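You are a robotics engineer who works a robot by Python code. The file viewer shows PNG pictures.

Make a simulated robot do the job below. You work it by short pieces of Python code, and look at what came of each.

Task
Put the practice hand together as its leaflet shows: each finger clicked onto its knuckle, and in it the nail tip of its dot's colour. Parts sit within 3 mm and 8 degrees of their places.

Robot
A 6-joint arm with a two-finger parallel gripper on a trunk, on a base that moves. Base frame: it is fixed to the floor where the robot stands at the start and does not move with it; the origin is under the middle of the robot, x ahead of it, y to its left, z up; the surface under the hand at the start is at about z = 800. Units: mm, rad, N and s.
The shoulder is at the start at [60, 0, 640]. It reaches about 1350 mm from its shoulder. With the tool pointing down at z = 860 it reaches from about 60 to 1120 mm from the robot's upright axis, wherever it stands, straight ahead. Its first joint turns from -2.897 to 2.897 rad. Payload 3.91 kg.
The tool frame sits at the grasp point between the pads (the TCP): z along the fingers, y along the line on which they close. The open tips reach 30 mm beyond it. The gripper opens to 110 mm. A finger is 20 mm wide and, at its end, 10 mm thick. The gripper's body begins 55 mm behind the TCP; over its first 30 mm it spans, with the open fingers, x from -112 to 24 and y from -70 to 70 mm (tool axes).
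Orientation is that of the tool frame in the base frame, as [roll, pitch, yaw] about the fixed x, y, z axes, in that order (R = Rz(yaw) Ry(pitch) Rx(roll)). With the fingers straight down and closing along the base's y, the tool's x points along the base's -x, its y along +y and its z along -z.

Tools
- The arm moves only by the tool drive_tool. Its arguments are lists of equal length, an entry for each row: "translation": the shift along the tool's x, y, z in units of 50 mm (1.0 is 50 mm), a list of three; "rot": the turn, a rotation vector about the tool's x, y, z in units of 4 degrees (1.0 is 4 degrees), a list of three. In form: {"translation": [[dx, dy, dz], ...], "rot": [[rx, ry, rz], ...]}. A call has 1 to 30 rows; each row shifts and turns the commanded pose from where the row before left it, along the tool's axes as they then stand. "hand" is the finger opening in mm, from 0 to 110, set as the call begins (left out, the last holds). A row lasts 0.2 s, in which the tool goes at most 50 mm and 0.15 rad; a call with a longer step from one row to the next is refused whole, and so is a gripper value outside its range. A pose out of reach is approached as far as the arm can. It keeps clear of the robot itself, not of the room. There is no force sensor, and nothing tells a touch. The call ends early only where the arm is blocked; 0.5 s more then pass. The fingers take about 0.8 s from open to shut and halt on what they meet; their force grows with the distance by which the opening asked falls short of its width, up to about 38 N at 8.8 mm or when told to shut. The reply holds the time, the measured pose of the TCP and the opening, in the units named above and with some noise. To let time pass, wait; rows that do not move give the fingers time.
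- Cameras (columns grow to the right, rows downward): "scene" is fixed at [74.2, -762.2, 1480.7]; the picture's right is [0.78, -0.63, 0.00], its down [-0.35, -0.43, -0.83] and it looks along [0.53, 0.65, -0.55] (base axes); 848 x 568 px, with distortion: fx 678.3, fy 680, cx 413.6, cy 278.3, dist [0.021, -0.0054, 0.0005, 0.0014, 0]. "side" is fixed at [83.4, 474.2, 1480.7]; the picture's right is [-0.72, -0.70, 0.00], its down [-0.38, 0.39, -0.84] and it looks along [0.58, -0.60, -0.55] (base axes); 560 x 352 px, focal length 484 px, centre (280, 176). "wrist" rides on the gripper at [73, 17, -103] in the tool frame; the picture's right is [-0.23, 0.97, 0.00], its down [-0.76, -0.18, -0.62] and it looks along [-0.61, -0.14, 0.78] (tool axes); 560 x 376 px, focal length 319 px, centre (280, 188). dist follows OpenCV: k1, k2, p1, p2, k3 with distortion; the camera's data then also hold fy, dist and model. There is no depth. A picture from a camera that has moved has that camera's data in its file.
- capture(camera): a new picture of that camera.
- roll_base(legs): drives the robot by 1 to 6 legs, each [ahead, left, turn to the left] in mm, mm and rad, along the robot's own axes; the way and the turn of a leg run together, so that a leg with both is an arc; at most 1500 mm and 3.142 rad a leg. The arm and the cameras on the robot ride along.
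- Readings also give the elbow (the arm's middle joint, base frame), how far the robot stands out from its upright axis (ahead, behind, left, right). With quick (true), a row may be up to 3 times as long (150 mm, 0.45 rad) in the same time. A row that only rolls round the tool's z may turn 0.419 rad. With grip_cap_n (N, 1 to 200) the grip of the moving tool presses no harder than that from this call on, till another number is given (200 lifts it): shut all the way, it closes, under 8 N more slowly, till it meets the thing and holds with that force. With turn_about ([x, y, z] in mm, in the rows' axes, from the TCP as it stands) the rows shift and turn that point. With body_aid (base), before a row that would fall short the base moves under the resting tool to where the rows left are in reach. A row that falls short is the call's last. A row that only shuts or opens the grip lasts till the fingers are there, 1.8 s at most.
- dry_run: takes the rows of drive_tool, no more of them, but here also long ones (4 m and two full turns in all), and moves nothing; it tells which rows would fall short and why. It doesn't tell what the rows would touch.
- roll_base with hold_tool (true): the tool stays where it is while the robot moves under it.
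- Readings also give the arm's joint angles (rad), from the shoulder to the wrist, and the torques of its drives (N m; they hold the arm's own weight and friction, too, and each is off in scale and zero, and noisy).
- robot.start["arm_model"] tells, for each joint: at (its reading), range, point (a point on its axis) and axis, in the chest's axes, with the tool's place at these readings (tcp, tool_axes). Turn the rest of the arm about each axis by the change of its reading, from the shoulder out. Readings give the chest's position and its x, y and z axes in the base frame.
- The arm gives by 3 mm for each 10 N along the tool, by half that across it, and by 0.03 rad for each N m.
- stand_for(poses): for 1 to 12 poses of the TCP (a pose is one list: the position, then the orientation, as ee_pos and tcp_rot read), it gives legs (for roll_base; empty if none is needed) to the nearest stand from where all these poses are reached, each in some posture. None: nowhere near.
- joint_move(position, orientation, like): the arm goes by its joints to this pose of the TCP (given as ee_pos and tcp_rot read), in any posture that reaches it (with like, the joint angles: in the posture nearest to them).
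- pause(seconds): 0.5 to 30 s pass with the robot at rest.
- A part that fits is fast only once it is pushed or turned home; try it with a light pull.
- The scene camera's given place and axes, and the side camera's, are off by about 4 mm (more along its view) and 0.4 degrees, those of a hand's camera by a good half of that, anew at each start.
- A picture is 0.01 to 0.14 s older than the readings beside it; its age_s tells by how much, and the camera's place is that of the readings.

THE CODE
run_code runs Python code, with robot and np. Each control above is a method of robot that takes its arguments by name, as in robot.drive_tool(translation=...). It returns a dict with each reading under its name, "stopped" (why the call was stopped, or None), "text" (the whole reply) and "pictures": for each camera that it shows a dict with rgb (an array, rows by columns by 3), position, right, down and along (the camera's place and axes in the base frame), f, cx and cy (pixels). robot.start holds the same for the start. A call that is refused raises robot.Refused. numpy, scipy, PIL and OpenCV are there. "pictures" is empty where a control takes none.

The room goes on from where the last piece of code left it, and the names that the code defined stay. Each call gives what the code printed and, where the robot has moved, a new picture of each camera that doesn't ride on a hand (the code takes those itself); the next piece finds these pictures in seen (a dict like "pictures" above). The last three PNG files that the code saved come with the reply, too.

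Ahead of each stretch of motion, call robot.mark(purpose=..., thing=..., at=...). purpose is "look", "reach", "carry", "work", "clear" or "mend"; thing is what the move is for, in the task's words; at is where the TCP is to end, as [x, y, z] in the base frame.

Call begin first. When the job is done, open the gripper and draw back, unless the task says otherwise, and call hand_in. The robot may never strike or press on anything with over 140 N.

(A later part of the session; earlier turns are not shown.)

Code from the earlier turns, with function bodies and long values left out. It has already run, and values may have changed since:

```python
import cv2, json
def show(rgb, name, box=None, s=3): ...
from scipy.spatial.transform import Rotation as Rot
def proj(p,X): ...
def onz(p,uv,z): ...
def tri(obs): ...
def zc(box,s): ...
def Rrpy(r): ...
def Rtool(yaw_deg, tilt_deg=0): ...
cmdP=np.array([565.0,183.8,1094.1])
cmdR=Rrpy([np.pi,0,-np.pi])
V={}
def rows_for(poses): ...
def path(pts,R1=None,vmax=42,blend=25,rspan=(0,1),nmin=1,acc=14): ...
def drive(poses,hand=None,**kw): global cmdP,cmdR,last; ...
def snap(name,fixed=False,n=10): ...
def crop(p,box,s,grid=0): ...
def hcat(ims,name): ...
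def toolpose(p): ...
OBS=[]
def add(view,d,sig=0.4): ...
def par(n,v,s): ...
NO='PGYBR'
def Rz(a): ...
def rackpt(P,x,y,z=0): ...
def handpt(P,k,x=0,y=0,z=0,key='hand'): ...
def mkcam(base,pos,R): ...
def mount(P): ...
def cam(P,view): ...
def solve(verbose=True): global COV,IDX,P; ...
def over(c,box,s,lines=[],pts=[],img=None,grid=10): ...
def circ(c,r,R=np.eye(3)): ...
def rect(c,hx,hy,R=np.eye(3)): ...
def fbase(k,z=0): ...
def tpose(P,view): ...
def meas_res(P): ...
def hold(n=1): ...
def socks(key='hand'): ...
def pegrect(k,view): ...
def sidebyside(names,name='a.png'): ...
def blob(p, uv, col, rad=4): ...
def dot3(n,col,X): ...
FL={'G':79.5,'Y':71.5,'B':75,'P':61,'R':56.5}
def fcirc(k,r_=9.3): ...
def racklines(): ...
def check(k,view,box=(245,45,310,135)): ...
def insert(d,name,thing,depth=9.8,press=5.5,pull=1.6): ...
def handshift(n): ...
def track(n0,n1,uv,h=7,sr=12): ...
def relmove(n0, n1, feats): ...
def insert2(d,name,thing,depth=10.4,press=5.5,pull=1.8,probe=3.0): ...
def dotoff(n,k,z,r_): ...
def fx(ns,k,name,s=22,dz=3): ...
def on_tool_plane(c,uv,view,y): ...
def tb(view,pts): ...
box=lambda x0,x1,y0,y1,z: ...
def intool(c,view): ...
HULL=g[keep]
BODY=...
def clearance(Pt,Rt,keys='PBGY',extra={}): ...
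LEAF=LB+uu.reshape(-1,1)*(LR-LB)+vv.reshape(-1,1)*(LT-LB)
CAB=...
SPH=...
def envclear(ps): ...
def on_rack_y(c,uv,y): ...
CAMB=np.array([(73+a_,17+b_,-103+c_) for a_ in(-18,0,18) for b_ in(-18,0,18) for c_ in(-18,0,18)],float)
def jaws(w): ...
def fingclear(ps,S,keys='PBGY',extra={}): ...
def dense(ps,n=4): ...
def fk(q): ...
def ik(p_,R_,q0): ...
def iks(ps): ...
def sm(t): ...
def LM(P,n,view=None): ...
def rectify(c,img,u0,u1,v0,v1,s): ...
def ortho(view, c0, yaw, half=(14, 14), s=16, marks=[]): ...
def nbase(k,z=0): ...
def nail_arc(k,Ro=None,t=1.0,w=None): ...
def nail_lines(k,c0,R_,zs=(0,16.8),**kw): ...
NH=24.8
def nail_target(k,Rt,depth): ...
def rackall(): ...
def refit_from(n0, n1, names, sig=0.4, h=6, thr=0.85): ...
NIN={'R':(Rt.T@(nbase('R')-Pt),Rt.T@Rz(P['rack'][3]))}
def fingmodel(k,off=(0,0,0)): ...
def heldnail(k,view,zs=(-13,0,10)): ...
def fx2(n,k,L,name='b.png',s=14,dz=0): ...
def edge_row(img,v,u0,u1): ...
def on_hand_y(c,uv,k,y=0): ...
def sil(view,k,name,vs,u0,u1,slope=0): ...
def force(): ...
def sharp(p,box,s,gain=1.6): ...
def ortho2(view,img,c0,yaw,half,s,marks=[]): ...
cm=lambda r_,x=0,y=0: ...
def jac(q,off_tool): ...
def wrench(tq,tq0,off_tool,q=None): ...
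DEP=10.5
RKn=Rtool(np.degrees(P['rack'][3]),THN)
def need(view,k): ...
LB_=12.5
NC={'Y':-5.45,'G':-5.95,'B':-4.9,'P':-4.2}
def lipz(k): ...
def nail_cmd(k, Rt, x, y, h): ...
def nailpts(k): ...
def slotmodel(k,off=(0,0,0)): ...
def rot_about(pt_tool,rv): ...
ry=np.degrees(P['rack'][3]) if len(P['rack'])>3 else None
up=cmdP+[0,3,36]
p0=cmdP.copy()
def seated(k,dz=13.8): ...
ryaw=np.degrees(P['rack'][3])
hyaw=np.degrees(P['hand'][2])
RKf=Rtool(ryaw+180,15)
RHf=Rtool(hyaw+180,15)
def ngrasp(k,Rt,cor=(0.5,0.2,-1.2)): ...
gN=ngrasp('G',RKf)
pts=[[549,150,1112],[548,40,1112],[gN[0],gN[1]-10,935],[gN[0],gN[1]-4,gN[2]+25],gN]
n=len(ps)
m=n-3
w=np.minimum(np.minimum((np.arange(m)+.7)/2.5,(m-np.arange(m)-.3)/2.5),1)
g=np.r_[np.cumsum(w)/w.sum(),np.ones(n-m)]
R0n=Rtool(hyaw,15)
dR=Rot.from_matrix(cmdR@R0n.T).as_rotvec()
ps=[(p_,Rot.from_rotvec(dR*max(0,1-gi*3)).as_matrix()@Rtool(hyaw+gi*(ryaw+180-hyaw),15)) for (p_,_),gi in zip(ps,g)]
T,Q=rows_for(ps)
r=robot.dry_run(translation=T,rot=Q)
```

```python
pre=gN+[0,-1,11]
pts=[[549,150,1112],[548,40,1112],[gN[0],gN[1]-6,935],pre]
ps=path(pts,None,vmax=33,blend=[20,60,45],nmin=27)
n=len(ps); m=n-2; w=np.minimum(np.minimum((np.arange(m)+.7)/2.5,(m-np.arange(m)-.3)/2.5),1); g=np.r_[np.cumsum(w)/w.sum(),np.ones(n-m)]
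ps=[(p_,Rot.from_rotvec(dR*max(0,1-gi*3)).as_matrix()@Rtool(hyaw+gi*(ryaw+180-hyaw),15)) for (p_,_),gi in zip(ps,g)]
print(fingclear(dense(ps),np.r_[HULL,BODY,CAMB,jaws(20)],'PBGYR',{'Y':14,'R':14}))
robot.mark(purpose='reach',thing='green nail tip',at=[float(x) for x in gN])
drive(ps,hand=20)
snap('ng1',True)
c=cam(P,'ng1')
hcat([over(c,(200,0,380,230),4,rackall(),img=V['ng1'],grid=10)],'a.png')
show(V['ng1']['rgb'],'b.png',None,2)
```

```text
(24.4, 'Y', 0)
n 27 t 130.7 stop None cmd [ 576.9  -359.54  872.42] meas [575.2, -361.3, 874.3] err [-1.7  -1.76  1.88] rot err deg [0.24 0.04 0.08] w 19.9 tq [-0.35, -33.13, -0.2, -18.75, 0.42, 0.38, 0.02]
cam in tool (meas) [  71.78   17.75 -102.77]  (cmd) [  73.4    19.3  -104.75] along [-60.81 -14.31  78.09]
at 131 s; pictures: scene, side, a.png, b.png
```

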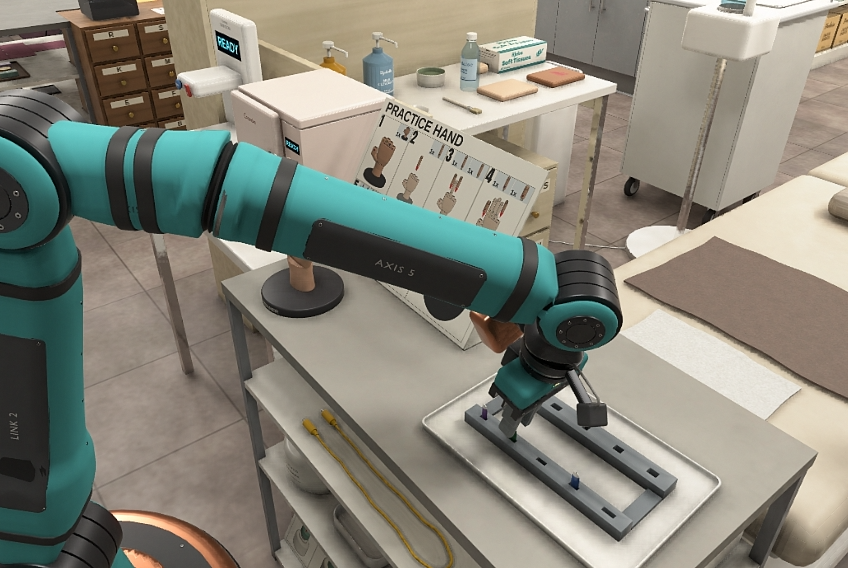

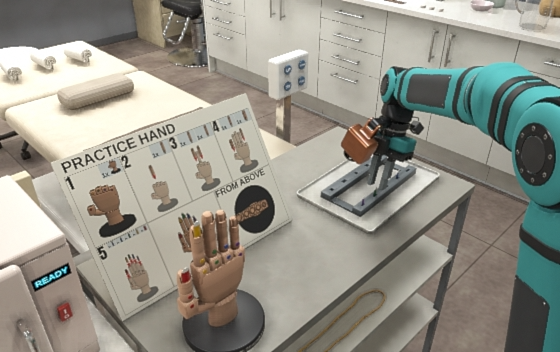

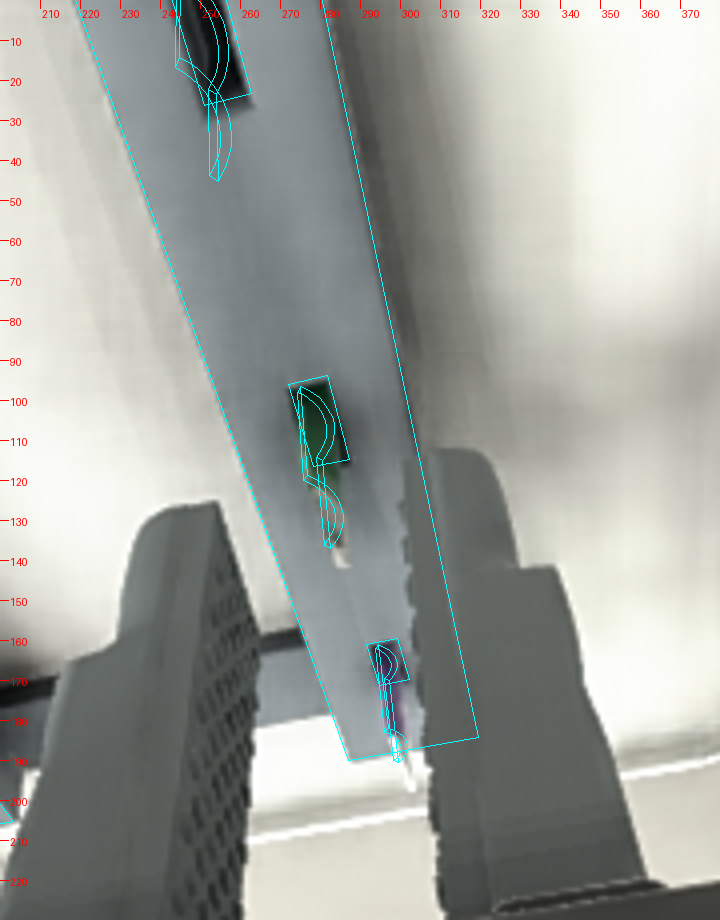

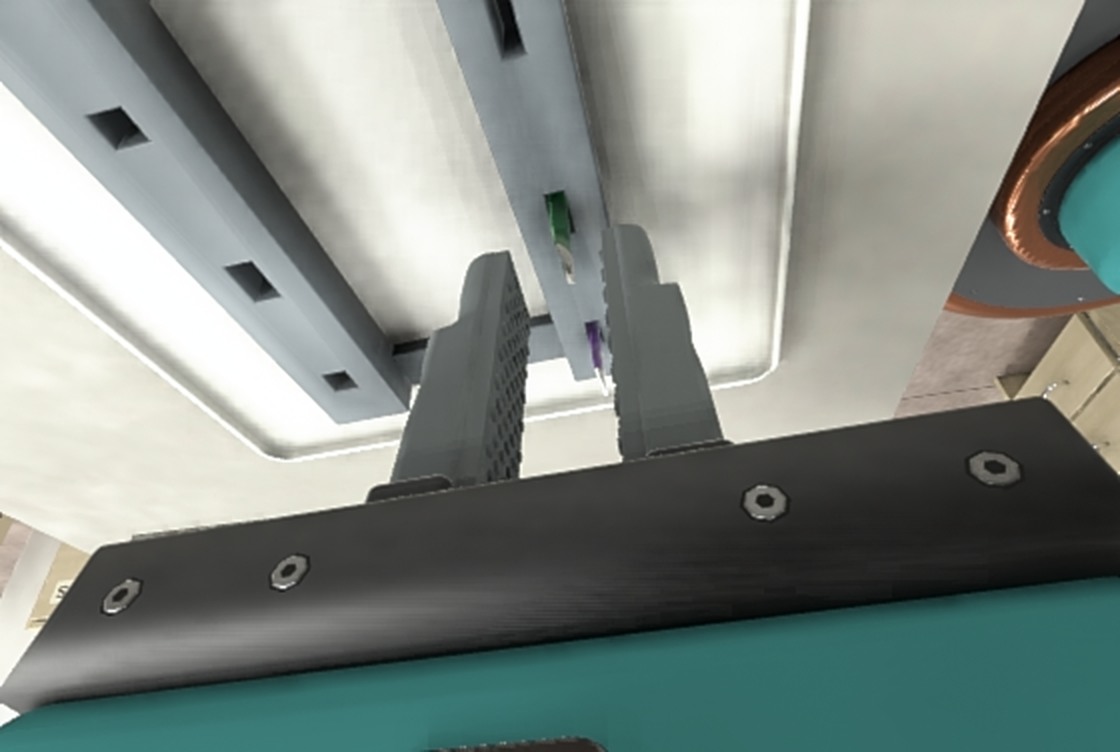

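```python
c=cam(P,'ng1')
names=[a+k+b for a in 'sr' for k in NO for b in 'abcd']+['f1','f2','f3','f4','n1','n2','n3','n4']
for nm in names:
    try:
        u=proj(c,LM(P,nm))[0]
        if 0<u[0]<560 and 0<u[1]<260: print(nm,u,end='; ')
    except Exception as e: print(nm,e)
hcat([sharp(V['ng1'],(38,46,82,80),12),sharp(V['ng1'],(106,124,146,156),12),sharp(V['ng1'],(156,180,186,216),12)],'a.png')
hcat([sharp(V['ng1'],(240,4,272,36),14),sharp(V['ng1'],(266,88,296,146),14),sharp(V['ng1'],(282,154,312,202),14)],'b.png')
```

```text
sPa [302.29 169.98]; sPb [294.83 171.39]; sPc [291.7  161.02]; sPd [299.47 159.51]; sGa [287.42 114.75]; sGb [278.36 116.71]; sGc [272.12  96.  ]; sGd [281.78  93.81]; sYa [262.79  23.35]; sYb [251.16  26.39]; rPa [72.98 68.19]; rPb [54.57 73.05]; rPc [37.72 54.55]; rPd [56.96 49.25]; rBa [178.45 193.28]; rBb [166.53 195.54]; rBc [158.81 187.05]; rBd [171.14 184.66]; rRa 'rhR'
rRb 'rhR'
rRc 'rhR'
rRd 'rhR'
f1 [203.42 205.39]; f2 [167. 212.]; n1 [319.57 184.31]; n2 [287.24 190.18];
at 131 s; pictures: a.png, b.png
```

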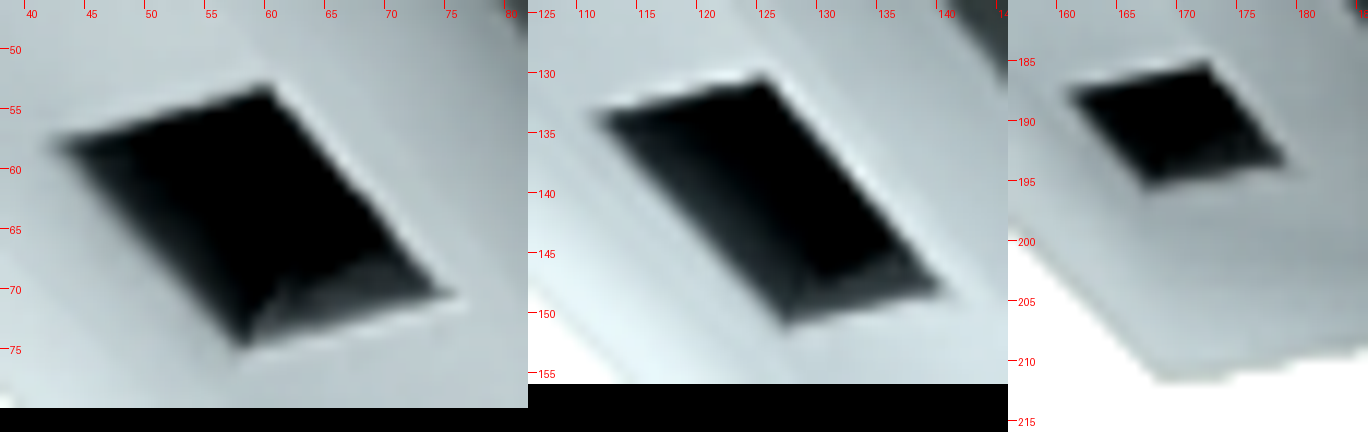

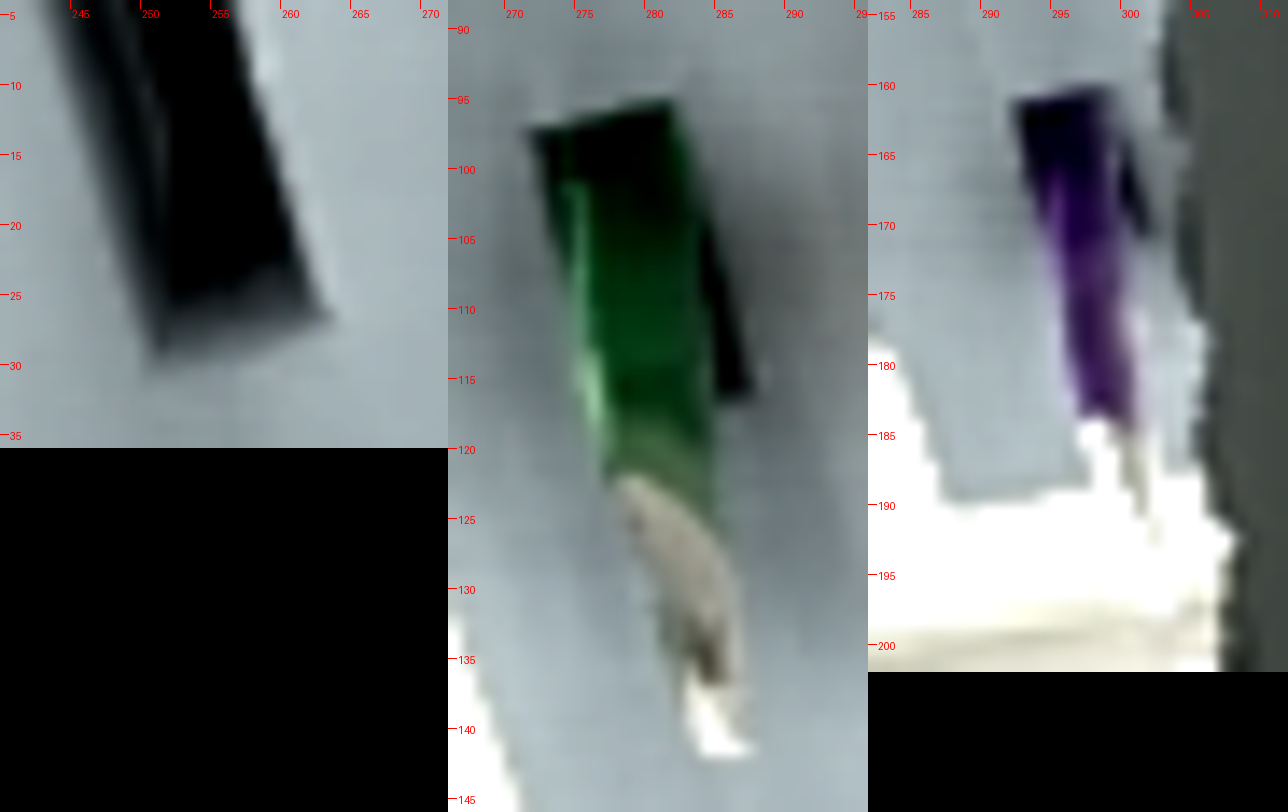

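```python
par('v_ng1',np.zeros(6),[1.5]*3+[0.0012]*3)
add('ng1',{'rPc':(42.0,57.8),'rPd':(60.2,52.7),'rPa':(75.8,70.6),'rPb':(58.1,75.5),'rBc':(160.4,187.6),'rBd':(172.6,185.2),'rBa':(179.8,193.8),'rBb':(167.8,196.0),
 'sYa':(263.6,26.8),'sYb':(251.0,29.8),'sGc':(271.7,97.2),'sGd':(281.9,94.9),'sGa':(287.8,116.2),'sPc':(292.2,161.2),'sPd':(299.4,160.0),'sPa':(302.3,170.6)},0.5)
solve(True)
need('ng1','G')
c=cam(P,'ng1')
hcat([over(c,(266,88,296,146),14,sum([nail_lines(k,nbase(k),Rz(P['rack'][3]),(0,16.8)) for k in 'G'],[])+racklines(),img=V['ng1'],grid=5),over(c,(282,154,312,202),14,rackall(),img=V['ng1'],grid=5)],'a.png')
```

```text
D rms 0.21 max n3 0.47 [0. 0. 0.]
S rms 0.22 max hPo 0.54 [0. 0. 0.]
b1 rms 0.26 max sPc 0.53 [-0.07  0.16  0.7 ]
b3 rms 0.12 max k1G 0.26 [ 0.54  0.26 -0.27]
g1 rms 0.31 max n4 0.7 [ 0.71 -0.61 -0.93]
h1 rms 0.21 max hGa 0.47 [-0.64  0.6   0.53]
h2 rms 0.23 max hYa 0.54 [-0.49 -0.3  -0.1 ]
h6 rms 0.28 max hYa 0.57 [ 0.45 -0.53 -0.33]
ng1 rms 0.27 max sYb 0.59 [-0.25 -1.33  0.97]
nr1 rms 0.49 max sBc 0.92 [-1.96 -0.67  1.08]
nr12 rms 0.03 max lpR 0.03 [-0.29 -0.52  3.29]
nr2 rms 0.23 max sBc 0.4 [-1.21 -0.01  1.39]
nr3 rms 0.37 max sBc 0.75 [-1.35  0.26  0.96]
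nr4 rms 0.14 max k1R 0.19 [-0.33  0.06 -0.83]
nr5 rms 0.11 max k1R 0.17 [-0.19 -0.41  0.43]
nr6 rms 0.09 max lpR 0.13 [-0.17 -0.6   4.3 ]
ny1 rms 0.22 max sBb 0.56 [ 0.1  -1.94  0.05]
ny2 rms 0.26 max sYb 0.88 [ 0.03 -0.07  1.28]
ny3 rms 0.25 max rYa 0.55 [0.26 0.44 1.98]
ny4 rms 0.12 max k1Y 0.21 [ 1.02 -0.88 -0.05]
ny5 rms 0.04 max k1Y 0.05 [ 0.75 -0.69 -0.05]
ny6 rms 0.13 max k1Y 0.19 [ 0.23 -0.48  0.48]
ny7 rms 0.18 max lpY 0.25 [-0.09 -1.04  0.41]
p1 rms 0.4 max rYd 0.95 [-0.55  0.05  0.62]
r1 rms 0.47 max sGc 1.25 [-0.81  0.75  0.39]
r3 rms 0.13 max hRa 0.27 [-0.15  0.2   0.84]
r4 rms 0.28 max hRa 0.58 [-0.23 -0.22  1.06]
t1 rms 0.27 max n2 0.78 [-0.61 -0.4   0.22]
t2 rms 0.3 max sBb 0.57 [ 0.85 -0.48 -0.46]
t3 rms 0.33 max n4 0.66 [ 0.71  0.88 -0.56]
w0 rms 0.3 max hYd 0.64 [ 0.21  0.21 -0.2 ]
y1 rms 0.25 max sBc 0.52 [-0.54  0.14 -0.64]
y3 rms 0.35 max hYa 0.82 [-0.02  1.03  0.01]
y5 rms 0.19 max lpG 0.37 [ 0.47  0.24 -0.42]
pad [ 0.5  -0.16  0.28 -0.73 -0.71  0.21 -0.54 -0.02  0.16  0.41  0.5  -0.33]
dm [ 1.11 -0.14 -1.35] +- [0.23 0.2  0.43]
dr [-1.66  3.68 -0.17] +- [0.91 1.04 0.83]
Sp [ 4.74  6.51 -4.24] +- [2.05 1.37 2.07]
Sr [-7.25 -3.14  2.1 ] +- [2.19 2.05 1.32]
Dp [ 1.4  -0.6   0.26] +- [2.55 0.83 2.43]
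Dr [-3.94  1.75  4.11] +- [2.31 1.92 2.79]
rack [ 576.38 -401.38  821.3     0.02] +- [0.21 0.25 0.43 0.  ]
rk [124.63  11.64  75.36 104.68  50.05   5.06] +- [0.15 0.09 0.15 0.16 0.06 0.07]
sw [10.82 14.17 13.45 13.35 16.84] +- [0.22 0.16 0.13 0.11 0.17]
hand [553.32 143.58  -0.05] +- [0.22 0.29 0.  ]
hy [-46.09 -22.99  -0.    23.24  52.66] +- [0.25 0.22 0.   0.16 0.21]
hz [957.32 966.25 969.98 965.1  911.89] +- [0.56 0.54 0.51 0.5  0.46]
hw [ 7.85  9.64 12.71 11.03 13.99  8.24] +- [0.32 0.3  0.19 0.11 0.13 0.07]
hxR [-0.02] +- [0.15]
pad [ 9.49 29.43  0.58] +- [0.14 0.45 0.15]
off [-1.03 -0.57  1.73] +- [0.18 0.19 0.19]
pegG [ 1.83 -0.48 77.19  6.8  11.04] +- [0.31 0.17 0.61 0.24 0.51]
rhG [ 9.2  13.05] +- [0.14 0.16]
pegY [-0.25 -0.59 71.92  6.8   9.32] +- [0.33 0.18 0.52 0.16 0.3 ]
pegB [ 0.05 -0.75 77.19  6.66  8.06] +- [0.55 0.49 0.48 0.2  0.29]
k1G [ 553.53  147.77 1048.34] +- [0.37 0.89 1.36]
k2G [ 553.3   138.21 1047.71] +- [4. 4. 4.]
lpG [ 547.81  150.42 1034.46] +- [0.32 0.65 0.94]
k1Y [ 554.55  170.68 1035.4 ] +- [0.26 0.49 0.79]
k2Y [ 554.25  160.85 1035.31] +- [0.29 0.57 0.9 ]
lpY [ 549.3   173.86 1022.48] +- [0.38 1.03 1.59]
rhY [ 9.23 11.7 ] +- [0.13 0.19]
pegP [ 0.22 -0.5  64.17  6.7   6.3 ] +- [1.  1.  0.6 0.2 0.3]
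rhB [ 9.05 10.39] +- [0.15 0.23]
tpR [31.83  0.08 52.23  6.58 12.46] +- [0.23 0.15 0.46 0.15 0.3 ]
lpR [550.17 205.77 954.16] +- [0.3  0.48 0.38]
k1R [556.63 202.18 966.82] +- [0.31 0.62 0.58]
rhP [9.34 9.21] +- [0.16 0.13]
dev [-0.25 -1.33  0.97] need [ -0.46   2.19 -10.58]
at 131 s; pictures: a.png
```

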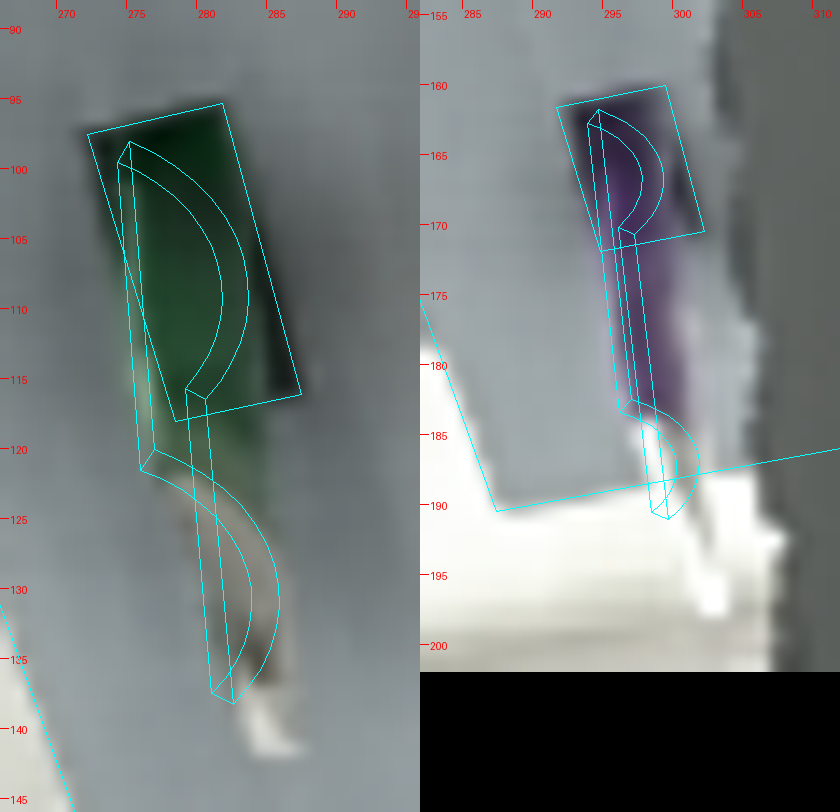

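```python
drive(path([cmdP+[-0.3,1.7,-10.9]],nmin=2),hand=12)
snap('ng2')
def refit_pred(n0,n1,sig=0.5,h=6,thr=0.8,names=None):
    # track landmarks using the model's predicted shift
    par('v_'+n1,np.zeros(6),[1.5]*3+[0.0007]*3); P['v_'+n1]=P['v_'+n0].copy()*[1,1,1,0,0,0]
    A=cv2.cvtColor(V[n0]['rgb'],cv2.COLOR_RGB2GRAY).astype(np.float32); B=cv2.cvtColor(V[n1]['rgb'],cv2.COLOR_RGB2GRAY).astype(np.float32)
    d={}; s=6; sr=5
    def patch(I,uv,hh): 
        q=cv2.getRectSubPix(I,(2*hh+1,2*hh+1),(float(uv[0]-.5),float(uv[1]-.5))); return cv2.resize(q,None,fx=s,fy=s,interpolation=cv2.INTER_CUBIC)
    for o in OBS:
        if o[0]==n0 and (names is None or o[1] in names):
            X=LM(P,o[1]); u1=o[2]+proj(cam(P,n1),X)[0]-proj(cam(P,n0),X)[0]
            if not(h<u1[0]<560-h and h<u1[1]<376-h): continue
            m=cv2.matchTemplate(patch(B,u1,h+sr),patch(A,o[2],h),cv2.TM_CCOEFF_NORMED); _,mx,_,(x,y)=cv2.minMaxLoc(m)
            if mx>thr: d[o[1]]=u1+np.array([x,y])/s-sr
    add(n1,d,sig); solve(False); c=cam(P,n1)
    print('tracked',{k:(v-proj(c,LM(P,k))[0]).round(1).tolist() for k,v in d.items()}); print('dev',P['v_'+n1][:3])
refit_pred('ng1','ng2',thr=0.9)
need('ng2','G')
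c=cam(P,'ng2')
hcat([over(c,(250,90,310,160),12,sum([nail_lines(k,nbase(k),Rz(P['rack'][3]),(0,16.8)) for k in 'G'],[])+racklines(),img=V['ng2'],grid=5),sharp(V['ng2'],(250,90,310,160),12)],'a.png')
```

```text
n 2 t 131.5 stop None cmd [ 576.6  -357.84  861.52] meas [575.3, -358.6, 864.7] err [-1.3  -0.76  3.18] rot err deg [0.24 0.04 0.08] w 11.9 tq [-0.36, -34.12, -0.33, -18.72, 0.41, 0.39, -0.02]
cam in tool (meas) [  73.39   16.39 -102.7 ]  (cmd) [  73.72   17.51 -105.66] along [-60.83 -14.28  78.08]
tracked {'rPc': [0.3, 0.4], 'rPd': [-0.2, 0.1], 'rPa': [-0.1, -0.0], 'rPb': [0.0, 0.2], 'rBc': [0.4, -0.1], 'rBd': [0.4, 0.0], 'rBa': [0.0, 0.2], 'rBb': [-0.0, 0.1], 'sYa': [0.7, -0.0], 'sYb': [-0.7, 0.1], 'sGc': [-0.5, -0.4], 'sGd': [-0.1, -0.5]}
dev [ 0.75 -1.36  1.76]
dev [ 0.75 -1.36  1.76] need [-1.18  0.67 -0.32]
at 132 s; pictures: scene, side, a.png
```

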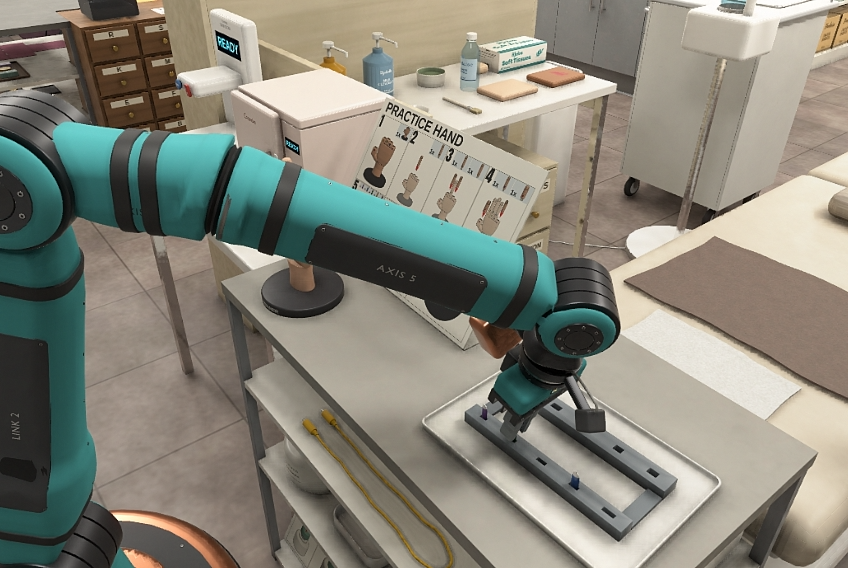

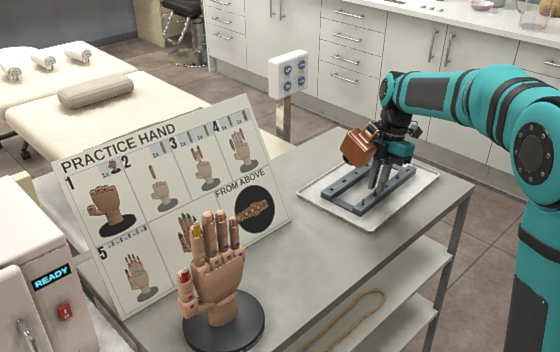

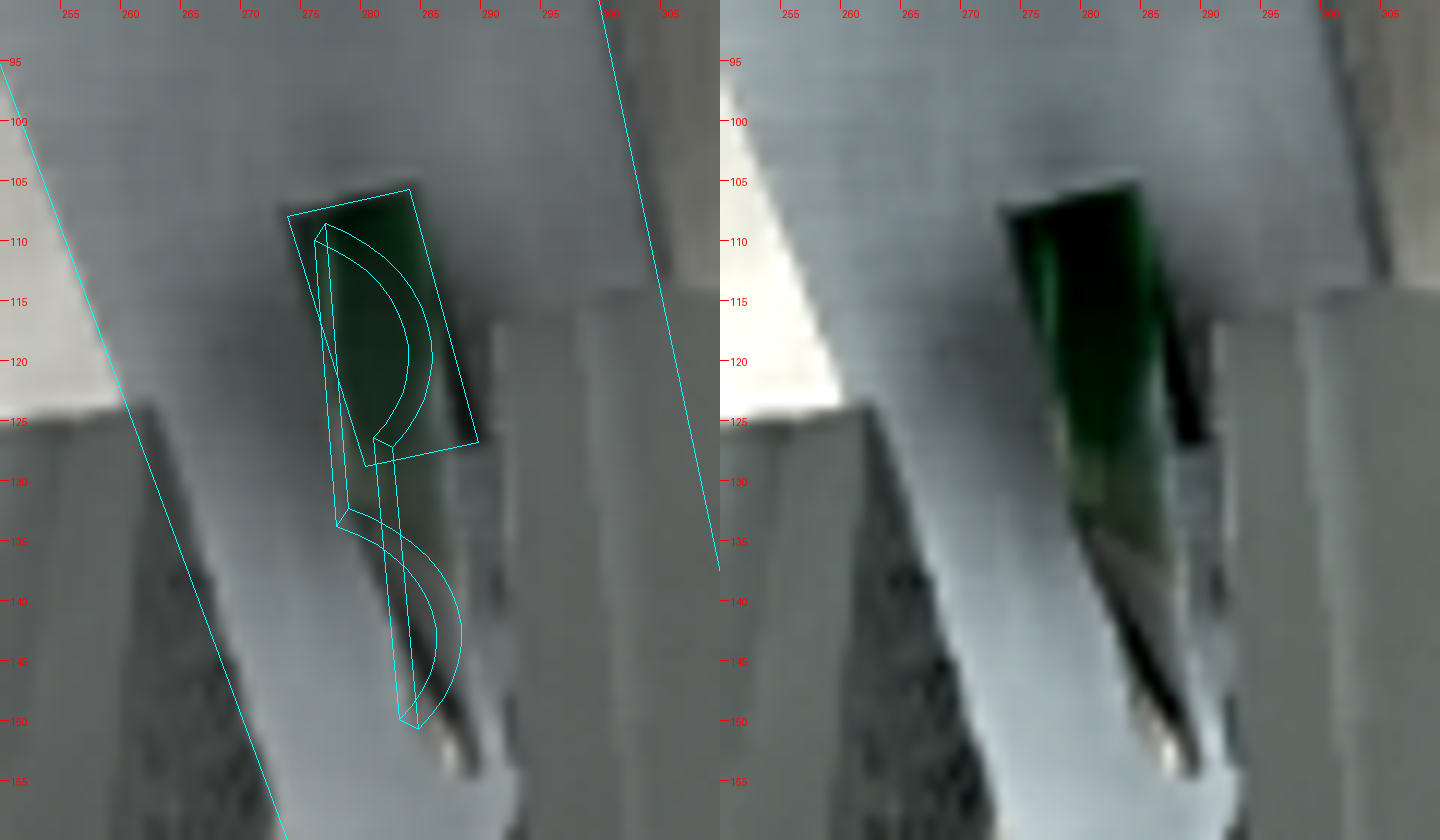

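```python
drive([(cmdP+[-1.0,0.5,-0.3],cmdR)])
tq_open=list(last['joint torques'])
drive(hold(1),hand=0)
snap('ng3',True)
refit_pred('ng2','ng3',thr=0.9)
need('ng3','G')
print(wrench(last['joint torques'],tq_open,np.array([0,0,40.]))[0])
c=cam(P,'ng3')
hcat([over(c,(250,90,310,160),12,sum([nail_lines(k,nbase(k),Rz(P['rack'][3]),(0,16.8)) for k in 'G'],[])+racklines(),img=V['ng3'],grid=5),sharp(V['ng3'],(250,90,310,160),12)],'a.png')
```

```text
n 1 t 132.1 stop None cmd [ 575.6  -357.34  861.22] meas [575.0, -358.9, 864.5] err [-0.6  -1.56  3.28] rot err deg [0.35 0.04 0.08] w 11.9 tq [0.38, -33.84, -0.24, -18.73, 0.41, 0.36, -0.09]
n 1 t 132.6 stop None cmd [ 575.6  -357.34  861.22] meas [574.8, -358.8, 864.3] err [-0.8  -1.46  3.08] rot err deg [ 0.02 -0.25 -0.05] w 2.2 tq [0.24, -32.96, -0.38, -18.57, 0.44, 0.33, -0.06]
cam in tool (meas) [  73.45   16.25 -102.29]  (cmd) [  74.06   17.52 -105.55] along [-60.83 -14.    78.14]
tracked {'rPc': [0.3, 0.3], 'rPd': [-0.0, 0.1], 'rPa': [-0.1, -0.1], 'rPb': [-0.2, 0.1], 'rBc': [0.5, -0.1], 'rBd': [0.5, 0.0], 'rBa': [-0.2, 0.0], 'rBb': [0.1, 0.1], 'sYa': [0.6, -0.2], 'sYb': [-0.6, 0.0], 'sGc': [-0.6, -0.2], 'sGd': [0.1, -0.3]}
dev [ 0.81 -1.14  1.54]
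dev [ 0.81 -1.14  1.54] need [-0.44  0.13  0.24]
[-0.27 -0.14  0.85]
at 133 s; pictures: scene, side, a.png
```

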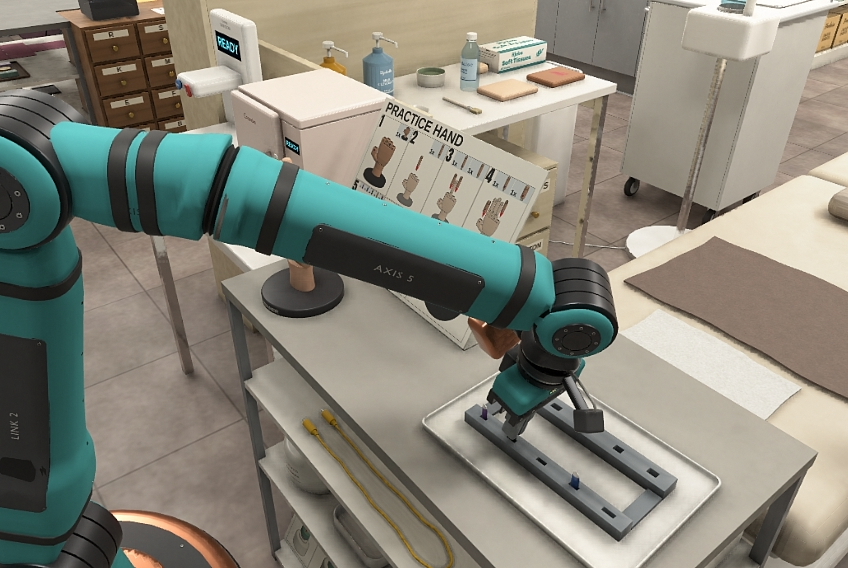

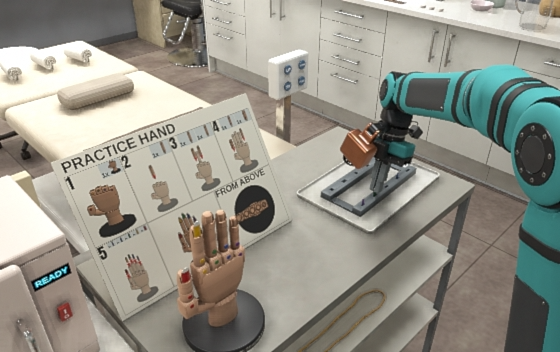

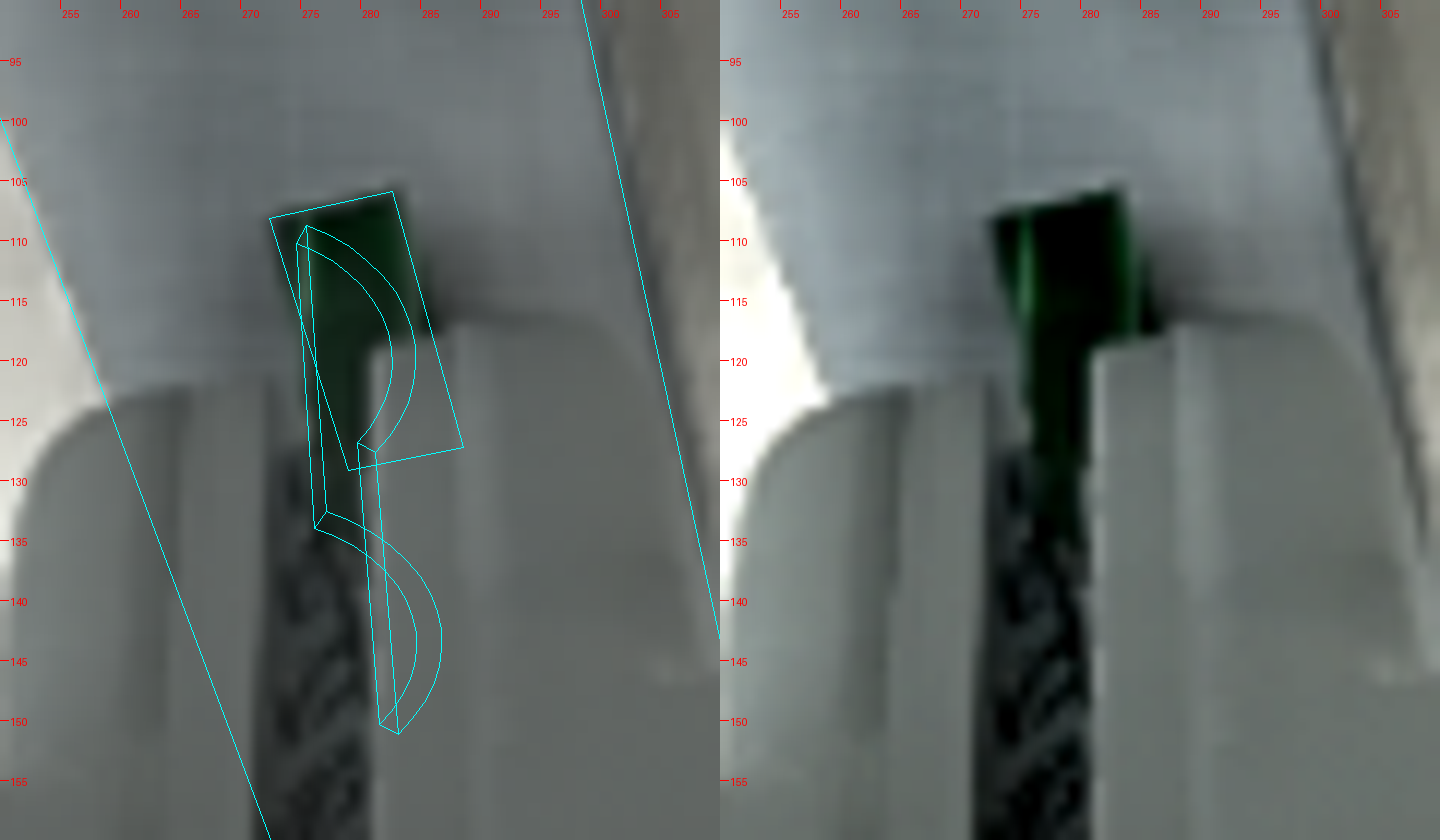

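```python
def setNIN(k,view):
    Pt,Rt=tpose(P,view); NIN[k]=(Rt.T@(nbase(k)-Pt),Rt.T@Rz(P['rack'][3])); print(NIN[k])
setNIN('G','ng3')
hov=nail_cmd('G',RHf,-2.0,0,5.0); seatN=nail_cmd('G',RHf,0,0,-9.8); print(hov,seatN)
x0,y0,z0=cmdP
pts=[[x0+0.3,y0,z0+60],[hov[0]-2,45,1132],[hov[0],hov[1]-1,1132],[hov[0],hov[1],hov[2]+18],hov]
ps=path(pts,RHf,vmax=42,blend=[35,50,16,8],rspan=(0.1,0.8))
ps=[(cmdP+[0.1,0,5],cmdR)]+ps
print(len(ps),[p_.round(1) for p_,_ in ps[:4]+ps[-6:]])
S_=np.r_[HULL,BODY,CAMB,jaws(2)]
print(envclear(dense(ps)),fingclear(dense(ps),S_,'PBGYR',{'Y':14,'R':14}),fingclear(dense(ps),nailpts('G'),'PBYR',{'Y':14,'R':14}))
for p_,R_ in dense(ps)[-22::2]:
    print((Rz(P['hand'][2]).T@(p_+P['off']+R_@(NIN['G'][0]+NIN['G'][1]@[0,0,-12.5])-handpt(P,'G',NC['G'],0,FL['G']))).round(1),end=' ')
print(iks(ps)[::4].round(2))
```

```text
(array([ 3.51,  0.3 , 43.61]), array([[ 0.  , -0.97, -0.26],
       [-1.  ,  0.  , -0.  ],
       [ 0.  ,  0.26, -0.97]]))
[ 546.28  136.71 1094.24] [ 548.27  136.61 1079.44]
19 [array([ 575.7, -357.3,  866.2]), array([ 575.6, -357.3,  870.8]), array([ 575.7, -356.9,  894. ]), array([ 574.6, -341.6,  926.6]), array([ 546.5,   19.5, 1117.6]), array([ 545.1,   58.7, 1129.1]), array([ 545.5,   99.5, 1132. ]), array([ 546.2,  134.8, 1126.7]), array([ 546.3,  136.7, 1103.8]), array([ 546.3,  136.7, 1094.2])]
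{'leaflet': (131.5, 0, 5), 'cabinet': (137.6, 75, 5)} (15.0, 'G', 75) (8.1, 'Y', 71)
[   5.1 -126.2    9.6] [   3.2 -107.3   17. ] [  1.5 -87.8  22.8] [  0.3 -67.8  26.4] [ -0.6 -47.4  27.8] [ -1.2 -28.4  27.2] [ -1.7 -10.8  24.6] [-2.  -1.4 17.6] [-2.  -0.5  6.1] [-2.1 -0.  -2. ] [-2.1 -0.  -6.8] [[ 0.67  0.15  0.    1.79  0.2   1.37 -2.32]
 [ 0.61  0.06  0.    1.74  0.21  1.49 -2.23]
 [ 0.4  -0.08  0.    1.76  0.24  1.56 -1.98]
 [ 0.14 -0.17  0.    1.7   0.26  1.63 -1.66]
 [-0.17 -0.16  0.    1.65  0.26  1.59 -1.34]]
at 133 s; pictures: none, as the robot has not moved
```

```python
def carry_path(hov,Rt,ztop=1132,acc=10):
    x0,y0,z0=cmdP
    pts=[[x0+0.3,y0,z0+62],[hov[0]-2,hov[1]-90,ztop],[hov[0],hov[1]-1,ztop],[hov[0],hov[1],hov[2]+16],hov]
    return path(pts,Rt,vmax=42,blend=[35,50,16,7],rspan=(0.1,0.8),acc=acc)
ps=carry_path(hov,RHf); print(len(ps),[p_.round(1) for p_,_ in ps[:4]+ps[-6:]])
robot.mark(purpose='carry',thing='green nail tip',at=[float(x) for x in seatN])
drive(ps)
snap('ng4',True); base=list(last['joint torques']); handshift('ng4')
c=cam(P,'ng4')
fx2('ng4','G',heldnail('G','ng4')+slotmodel('G'),'b.png',14,-6)
hcat([over(c,(245,72,299,128),13,heldnail('G','ng4')+slotmodel('G'),[LM(P,'lpG'),LM(P,'k1G')],img=V['ng4'],grid=5),sharp(V['ng4'],(245,72,299,128),13,1.3)],'a.png')
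show(V['ng4']['rgb'],'c.png',None,2)
```

```text
19 [array([ 575.6, -357.3,  868.1]), array([ 575.7, -357.3,  885. ]), array([ 575.5, -353.2,  911.2]), array([ 573.7, -329.1,  937.7]), array([ 545.6,   40.9, 1124.7]), array([ 545.1,   81.7, 1131.7]), array([ 545.9,  118.4, 1132. ]), array([ 546.3,  136.4, 1118. ]), array([ 546.3,  136.7, 1101.2]), array([ 546.3,  136.7, 1094.2])]
n 19 t 137.6 stop None cmd [ 546.28  136.71 1094.24] meas [545.8, 136.0, 1097.1] err [-0.48 -0.71  2.86] rot err deg [0.18 0.02 0.18] w 2.2 tq [0.24, -15.88, -0.1, -19.6, 0.56, 0.02, -0.06]
cam in tool (meas) [  72.73   17.   -101.9 ]  (cmd) [  73.07   17.09 -104.64] along [-60.75 -14.04  78.18]
P [-0.06  0.07] B [-0.07  0.05] G [-0.25  0.08] Y [-0.22  0.  ] R [-0.15 -0.13]
at 138 s; pictures: scene, side, b.png, a.png, c.png
```

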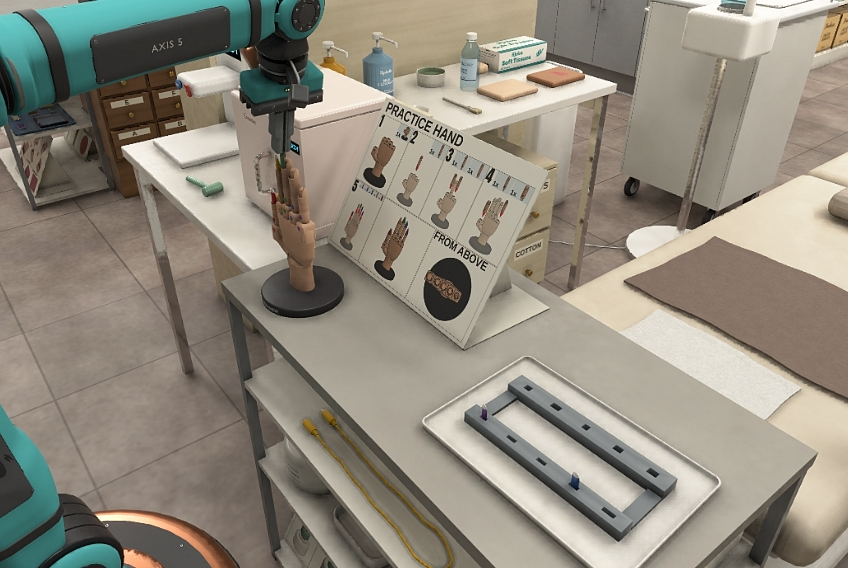

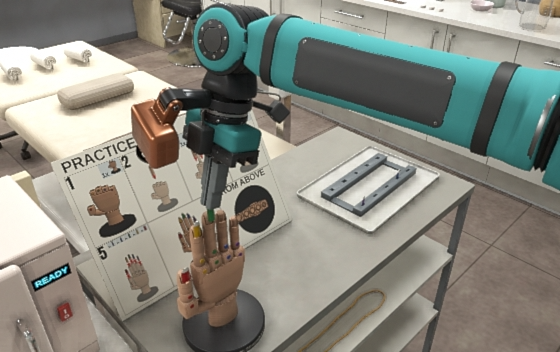

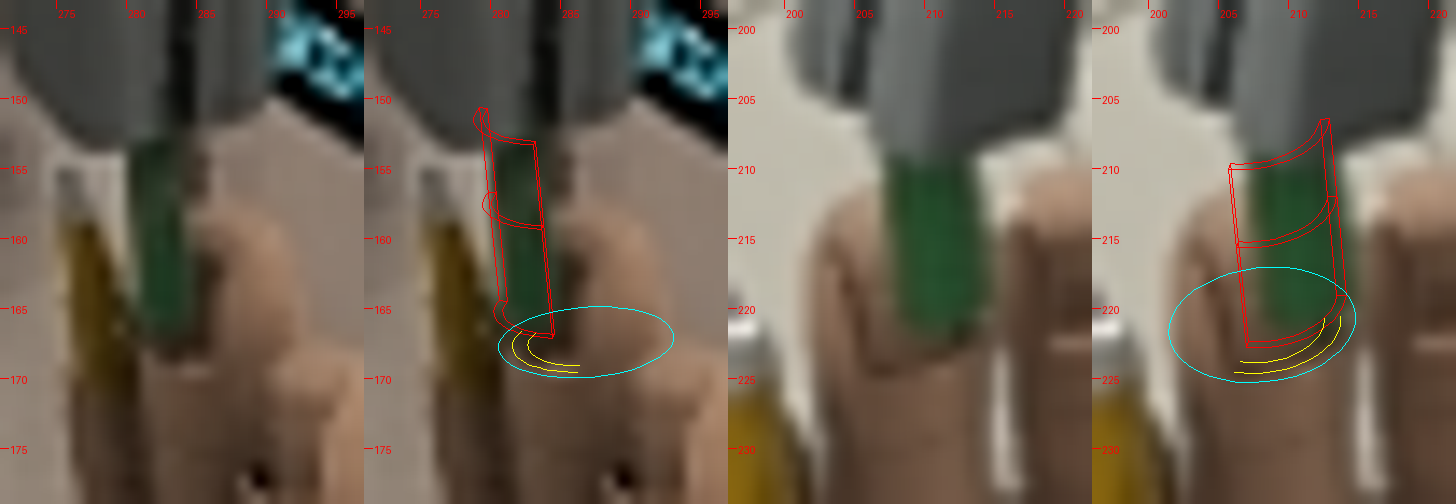

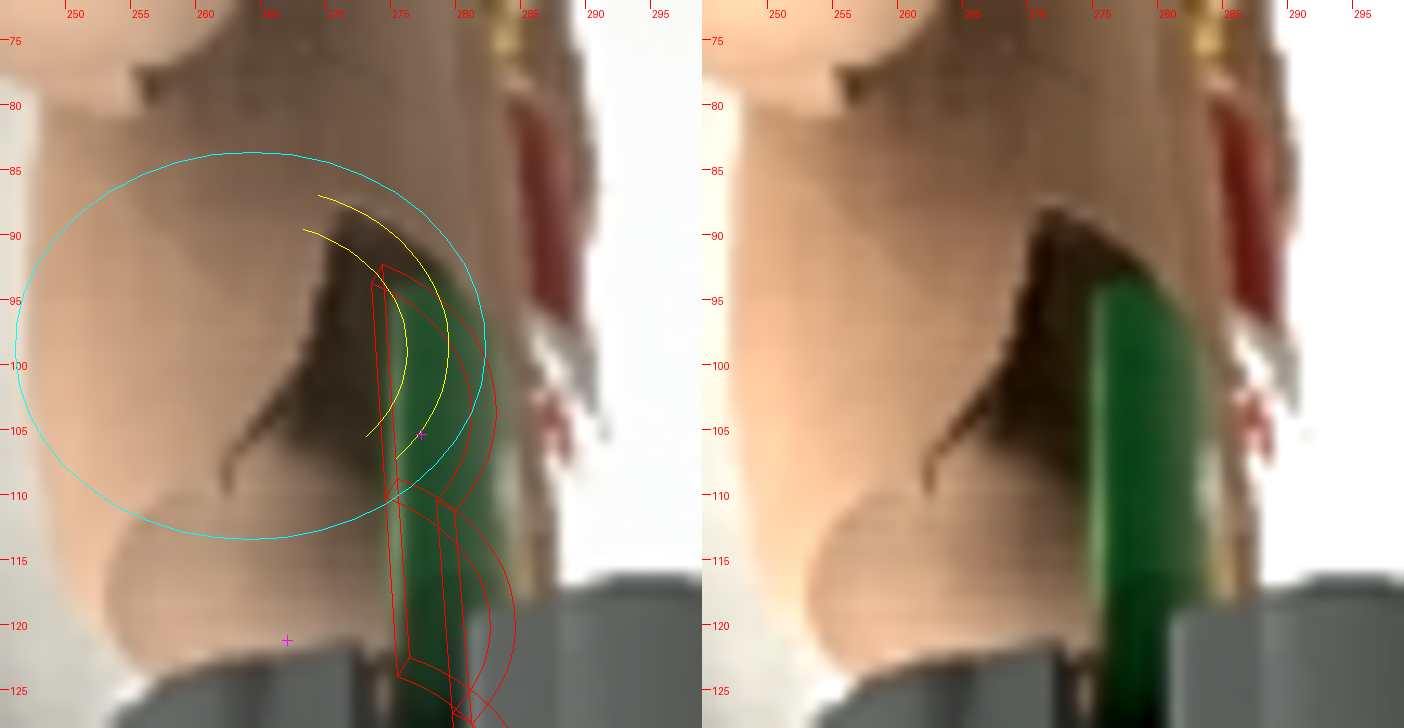

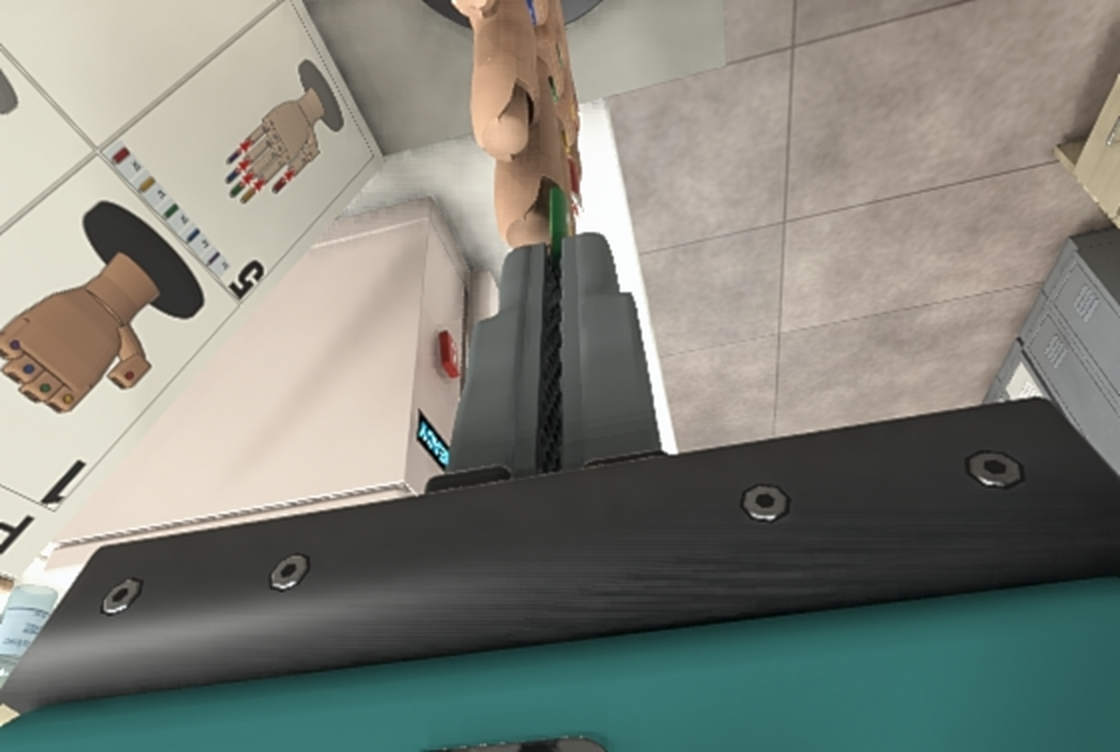

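```python
Rh=Rz(P['hand'][2]); c=cam(P,'ng4')
def rel(X,k): return Rh.T@(X-handpt(P,k,0,0,FL[k]))
for nm in('lpG','k1G','k2G','lpY','k1Y','k2Y','lpR','k1R'): print(nm,rel(LM(P,nm),nm[-1]))
def mir(nm,k=None):
    r_=rel(LM(P,nm),nm[-1])*[1,-1,1]; k=k or nm[-1]; return handpt(P,k,0,0,FL[k])+Rh@r_
for nm in('lpG','k1G','k2G'): print(nm,proj(c,mir(nm)),proj(c,LM(P,nm)))
for nm in('lpY','k1Y','k2Y'): print(nm,'on G',proj(c,mir(nm,'G')),'on B',proj(c,mir(nm,'B')))
for d in np.eye(3): print(d, proj(c,mir('lpG')+d)-proj(c,mir('lpG')))
hcat([sharp(V['ng4'],(228,20,300,128),8,1.3),over(c,(228,20,300,128),8,slotmodel('G')+slotmodel('B'),[mir('lpG'),mir('k1G'),mir('k2G'),mir('lpY','B'),mir('k1Y','B'),mir('k2Y','B')],img=V['ng4'],grid=5)],'a.png')
hcat([sharp(V['y5'],(240,140,310,210),10,1.3),sharp(V['ny4'],(250,60,320,130),10,1.3)],'b.png')
```

```text
lpG [ -5.84   6.56 -15.04]
k1G [ 0.01  4.2  -1.15]
k2G [ 0.3  -5.44 -1.91]
lpY [ -5.52   6.79 -13.97]
k1Y [-0.11  3.9  -1.  ]
k2Y [ 0.09 -5.95 -1.09]
lpR [ -6.22   9.24 -14.19]
k1R [ 0.42  5.96 -1.53]
lpG [[271.84  85.95]] [[277.46 105.42]]
k1G [[262.95 109.05]] [[267.1  121.28]]
k2G [[267.1  122.15]] [[261.72 106.3 ]]
lpY on G [[271.24  86.97]] on B [[258.99  36.24]]
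k1Y on G [[263.34 109.64]] on B [[250.03  59.26]]
k2Y on G [[267.79 123.81]] on B [[255.51  77.11]]
[1. 0. 0.] [[-1.82  0.5 ]]
[0. 1. 0.] [[0.54 1.54]]
[0. 0. 1.] [[0.08 1.17]]
at 138 s; pictures: a.png, b.png
```

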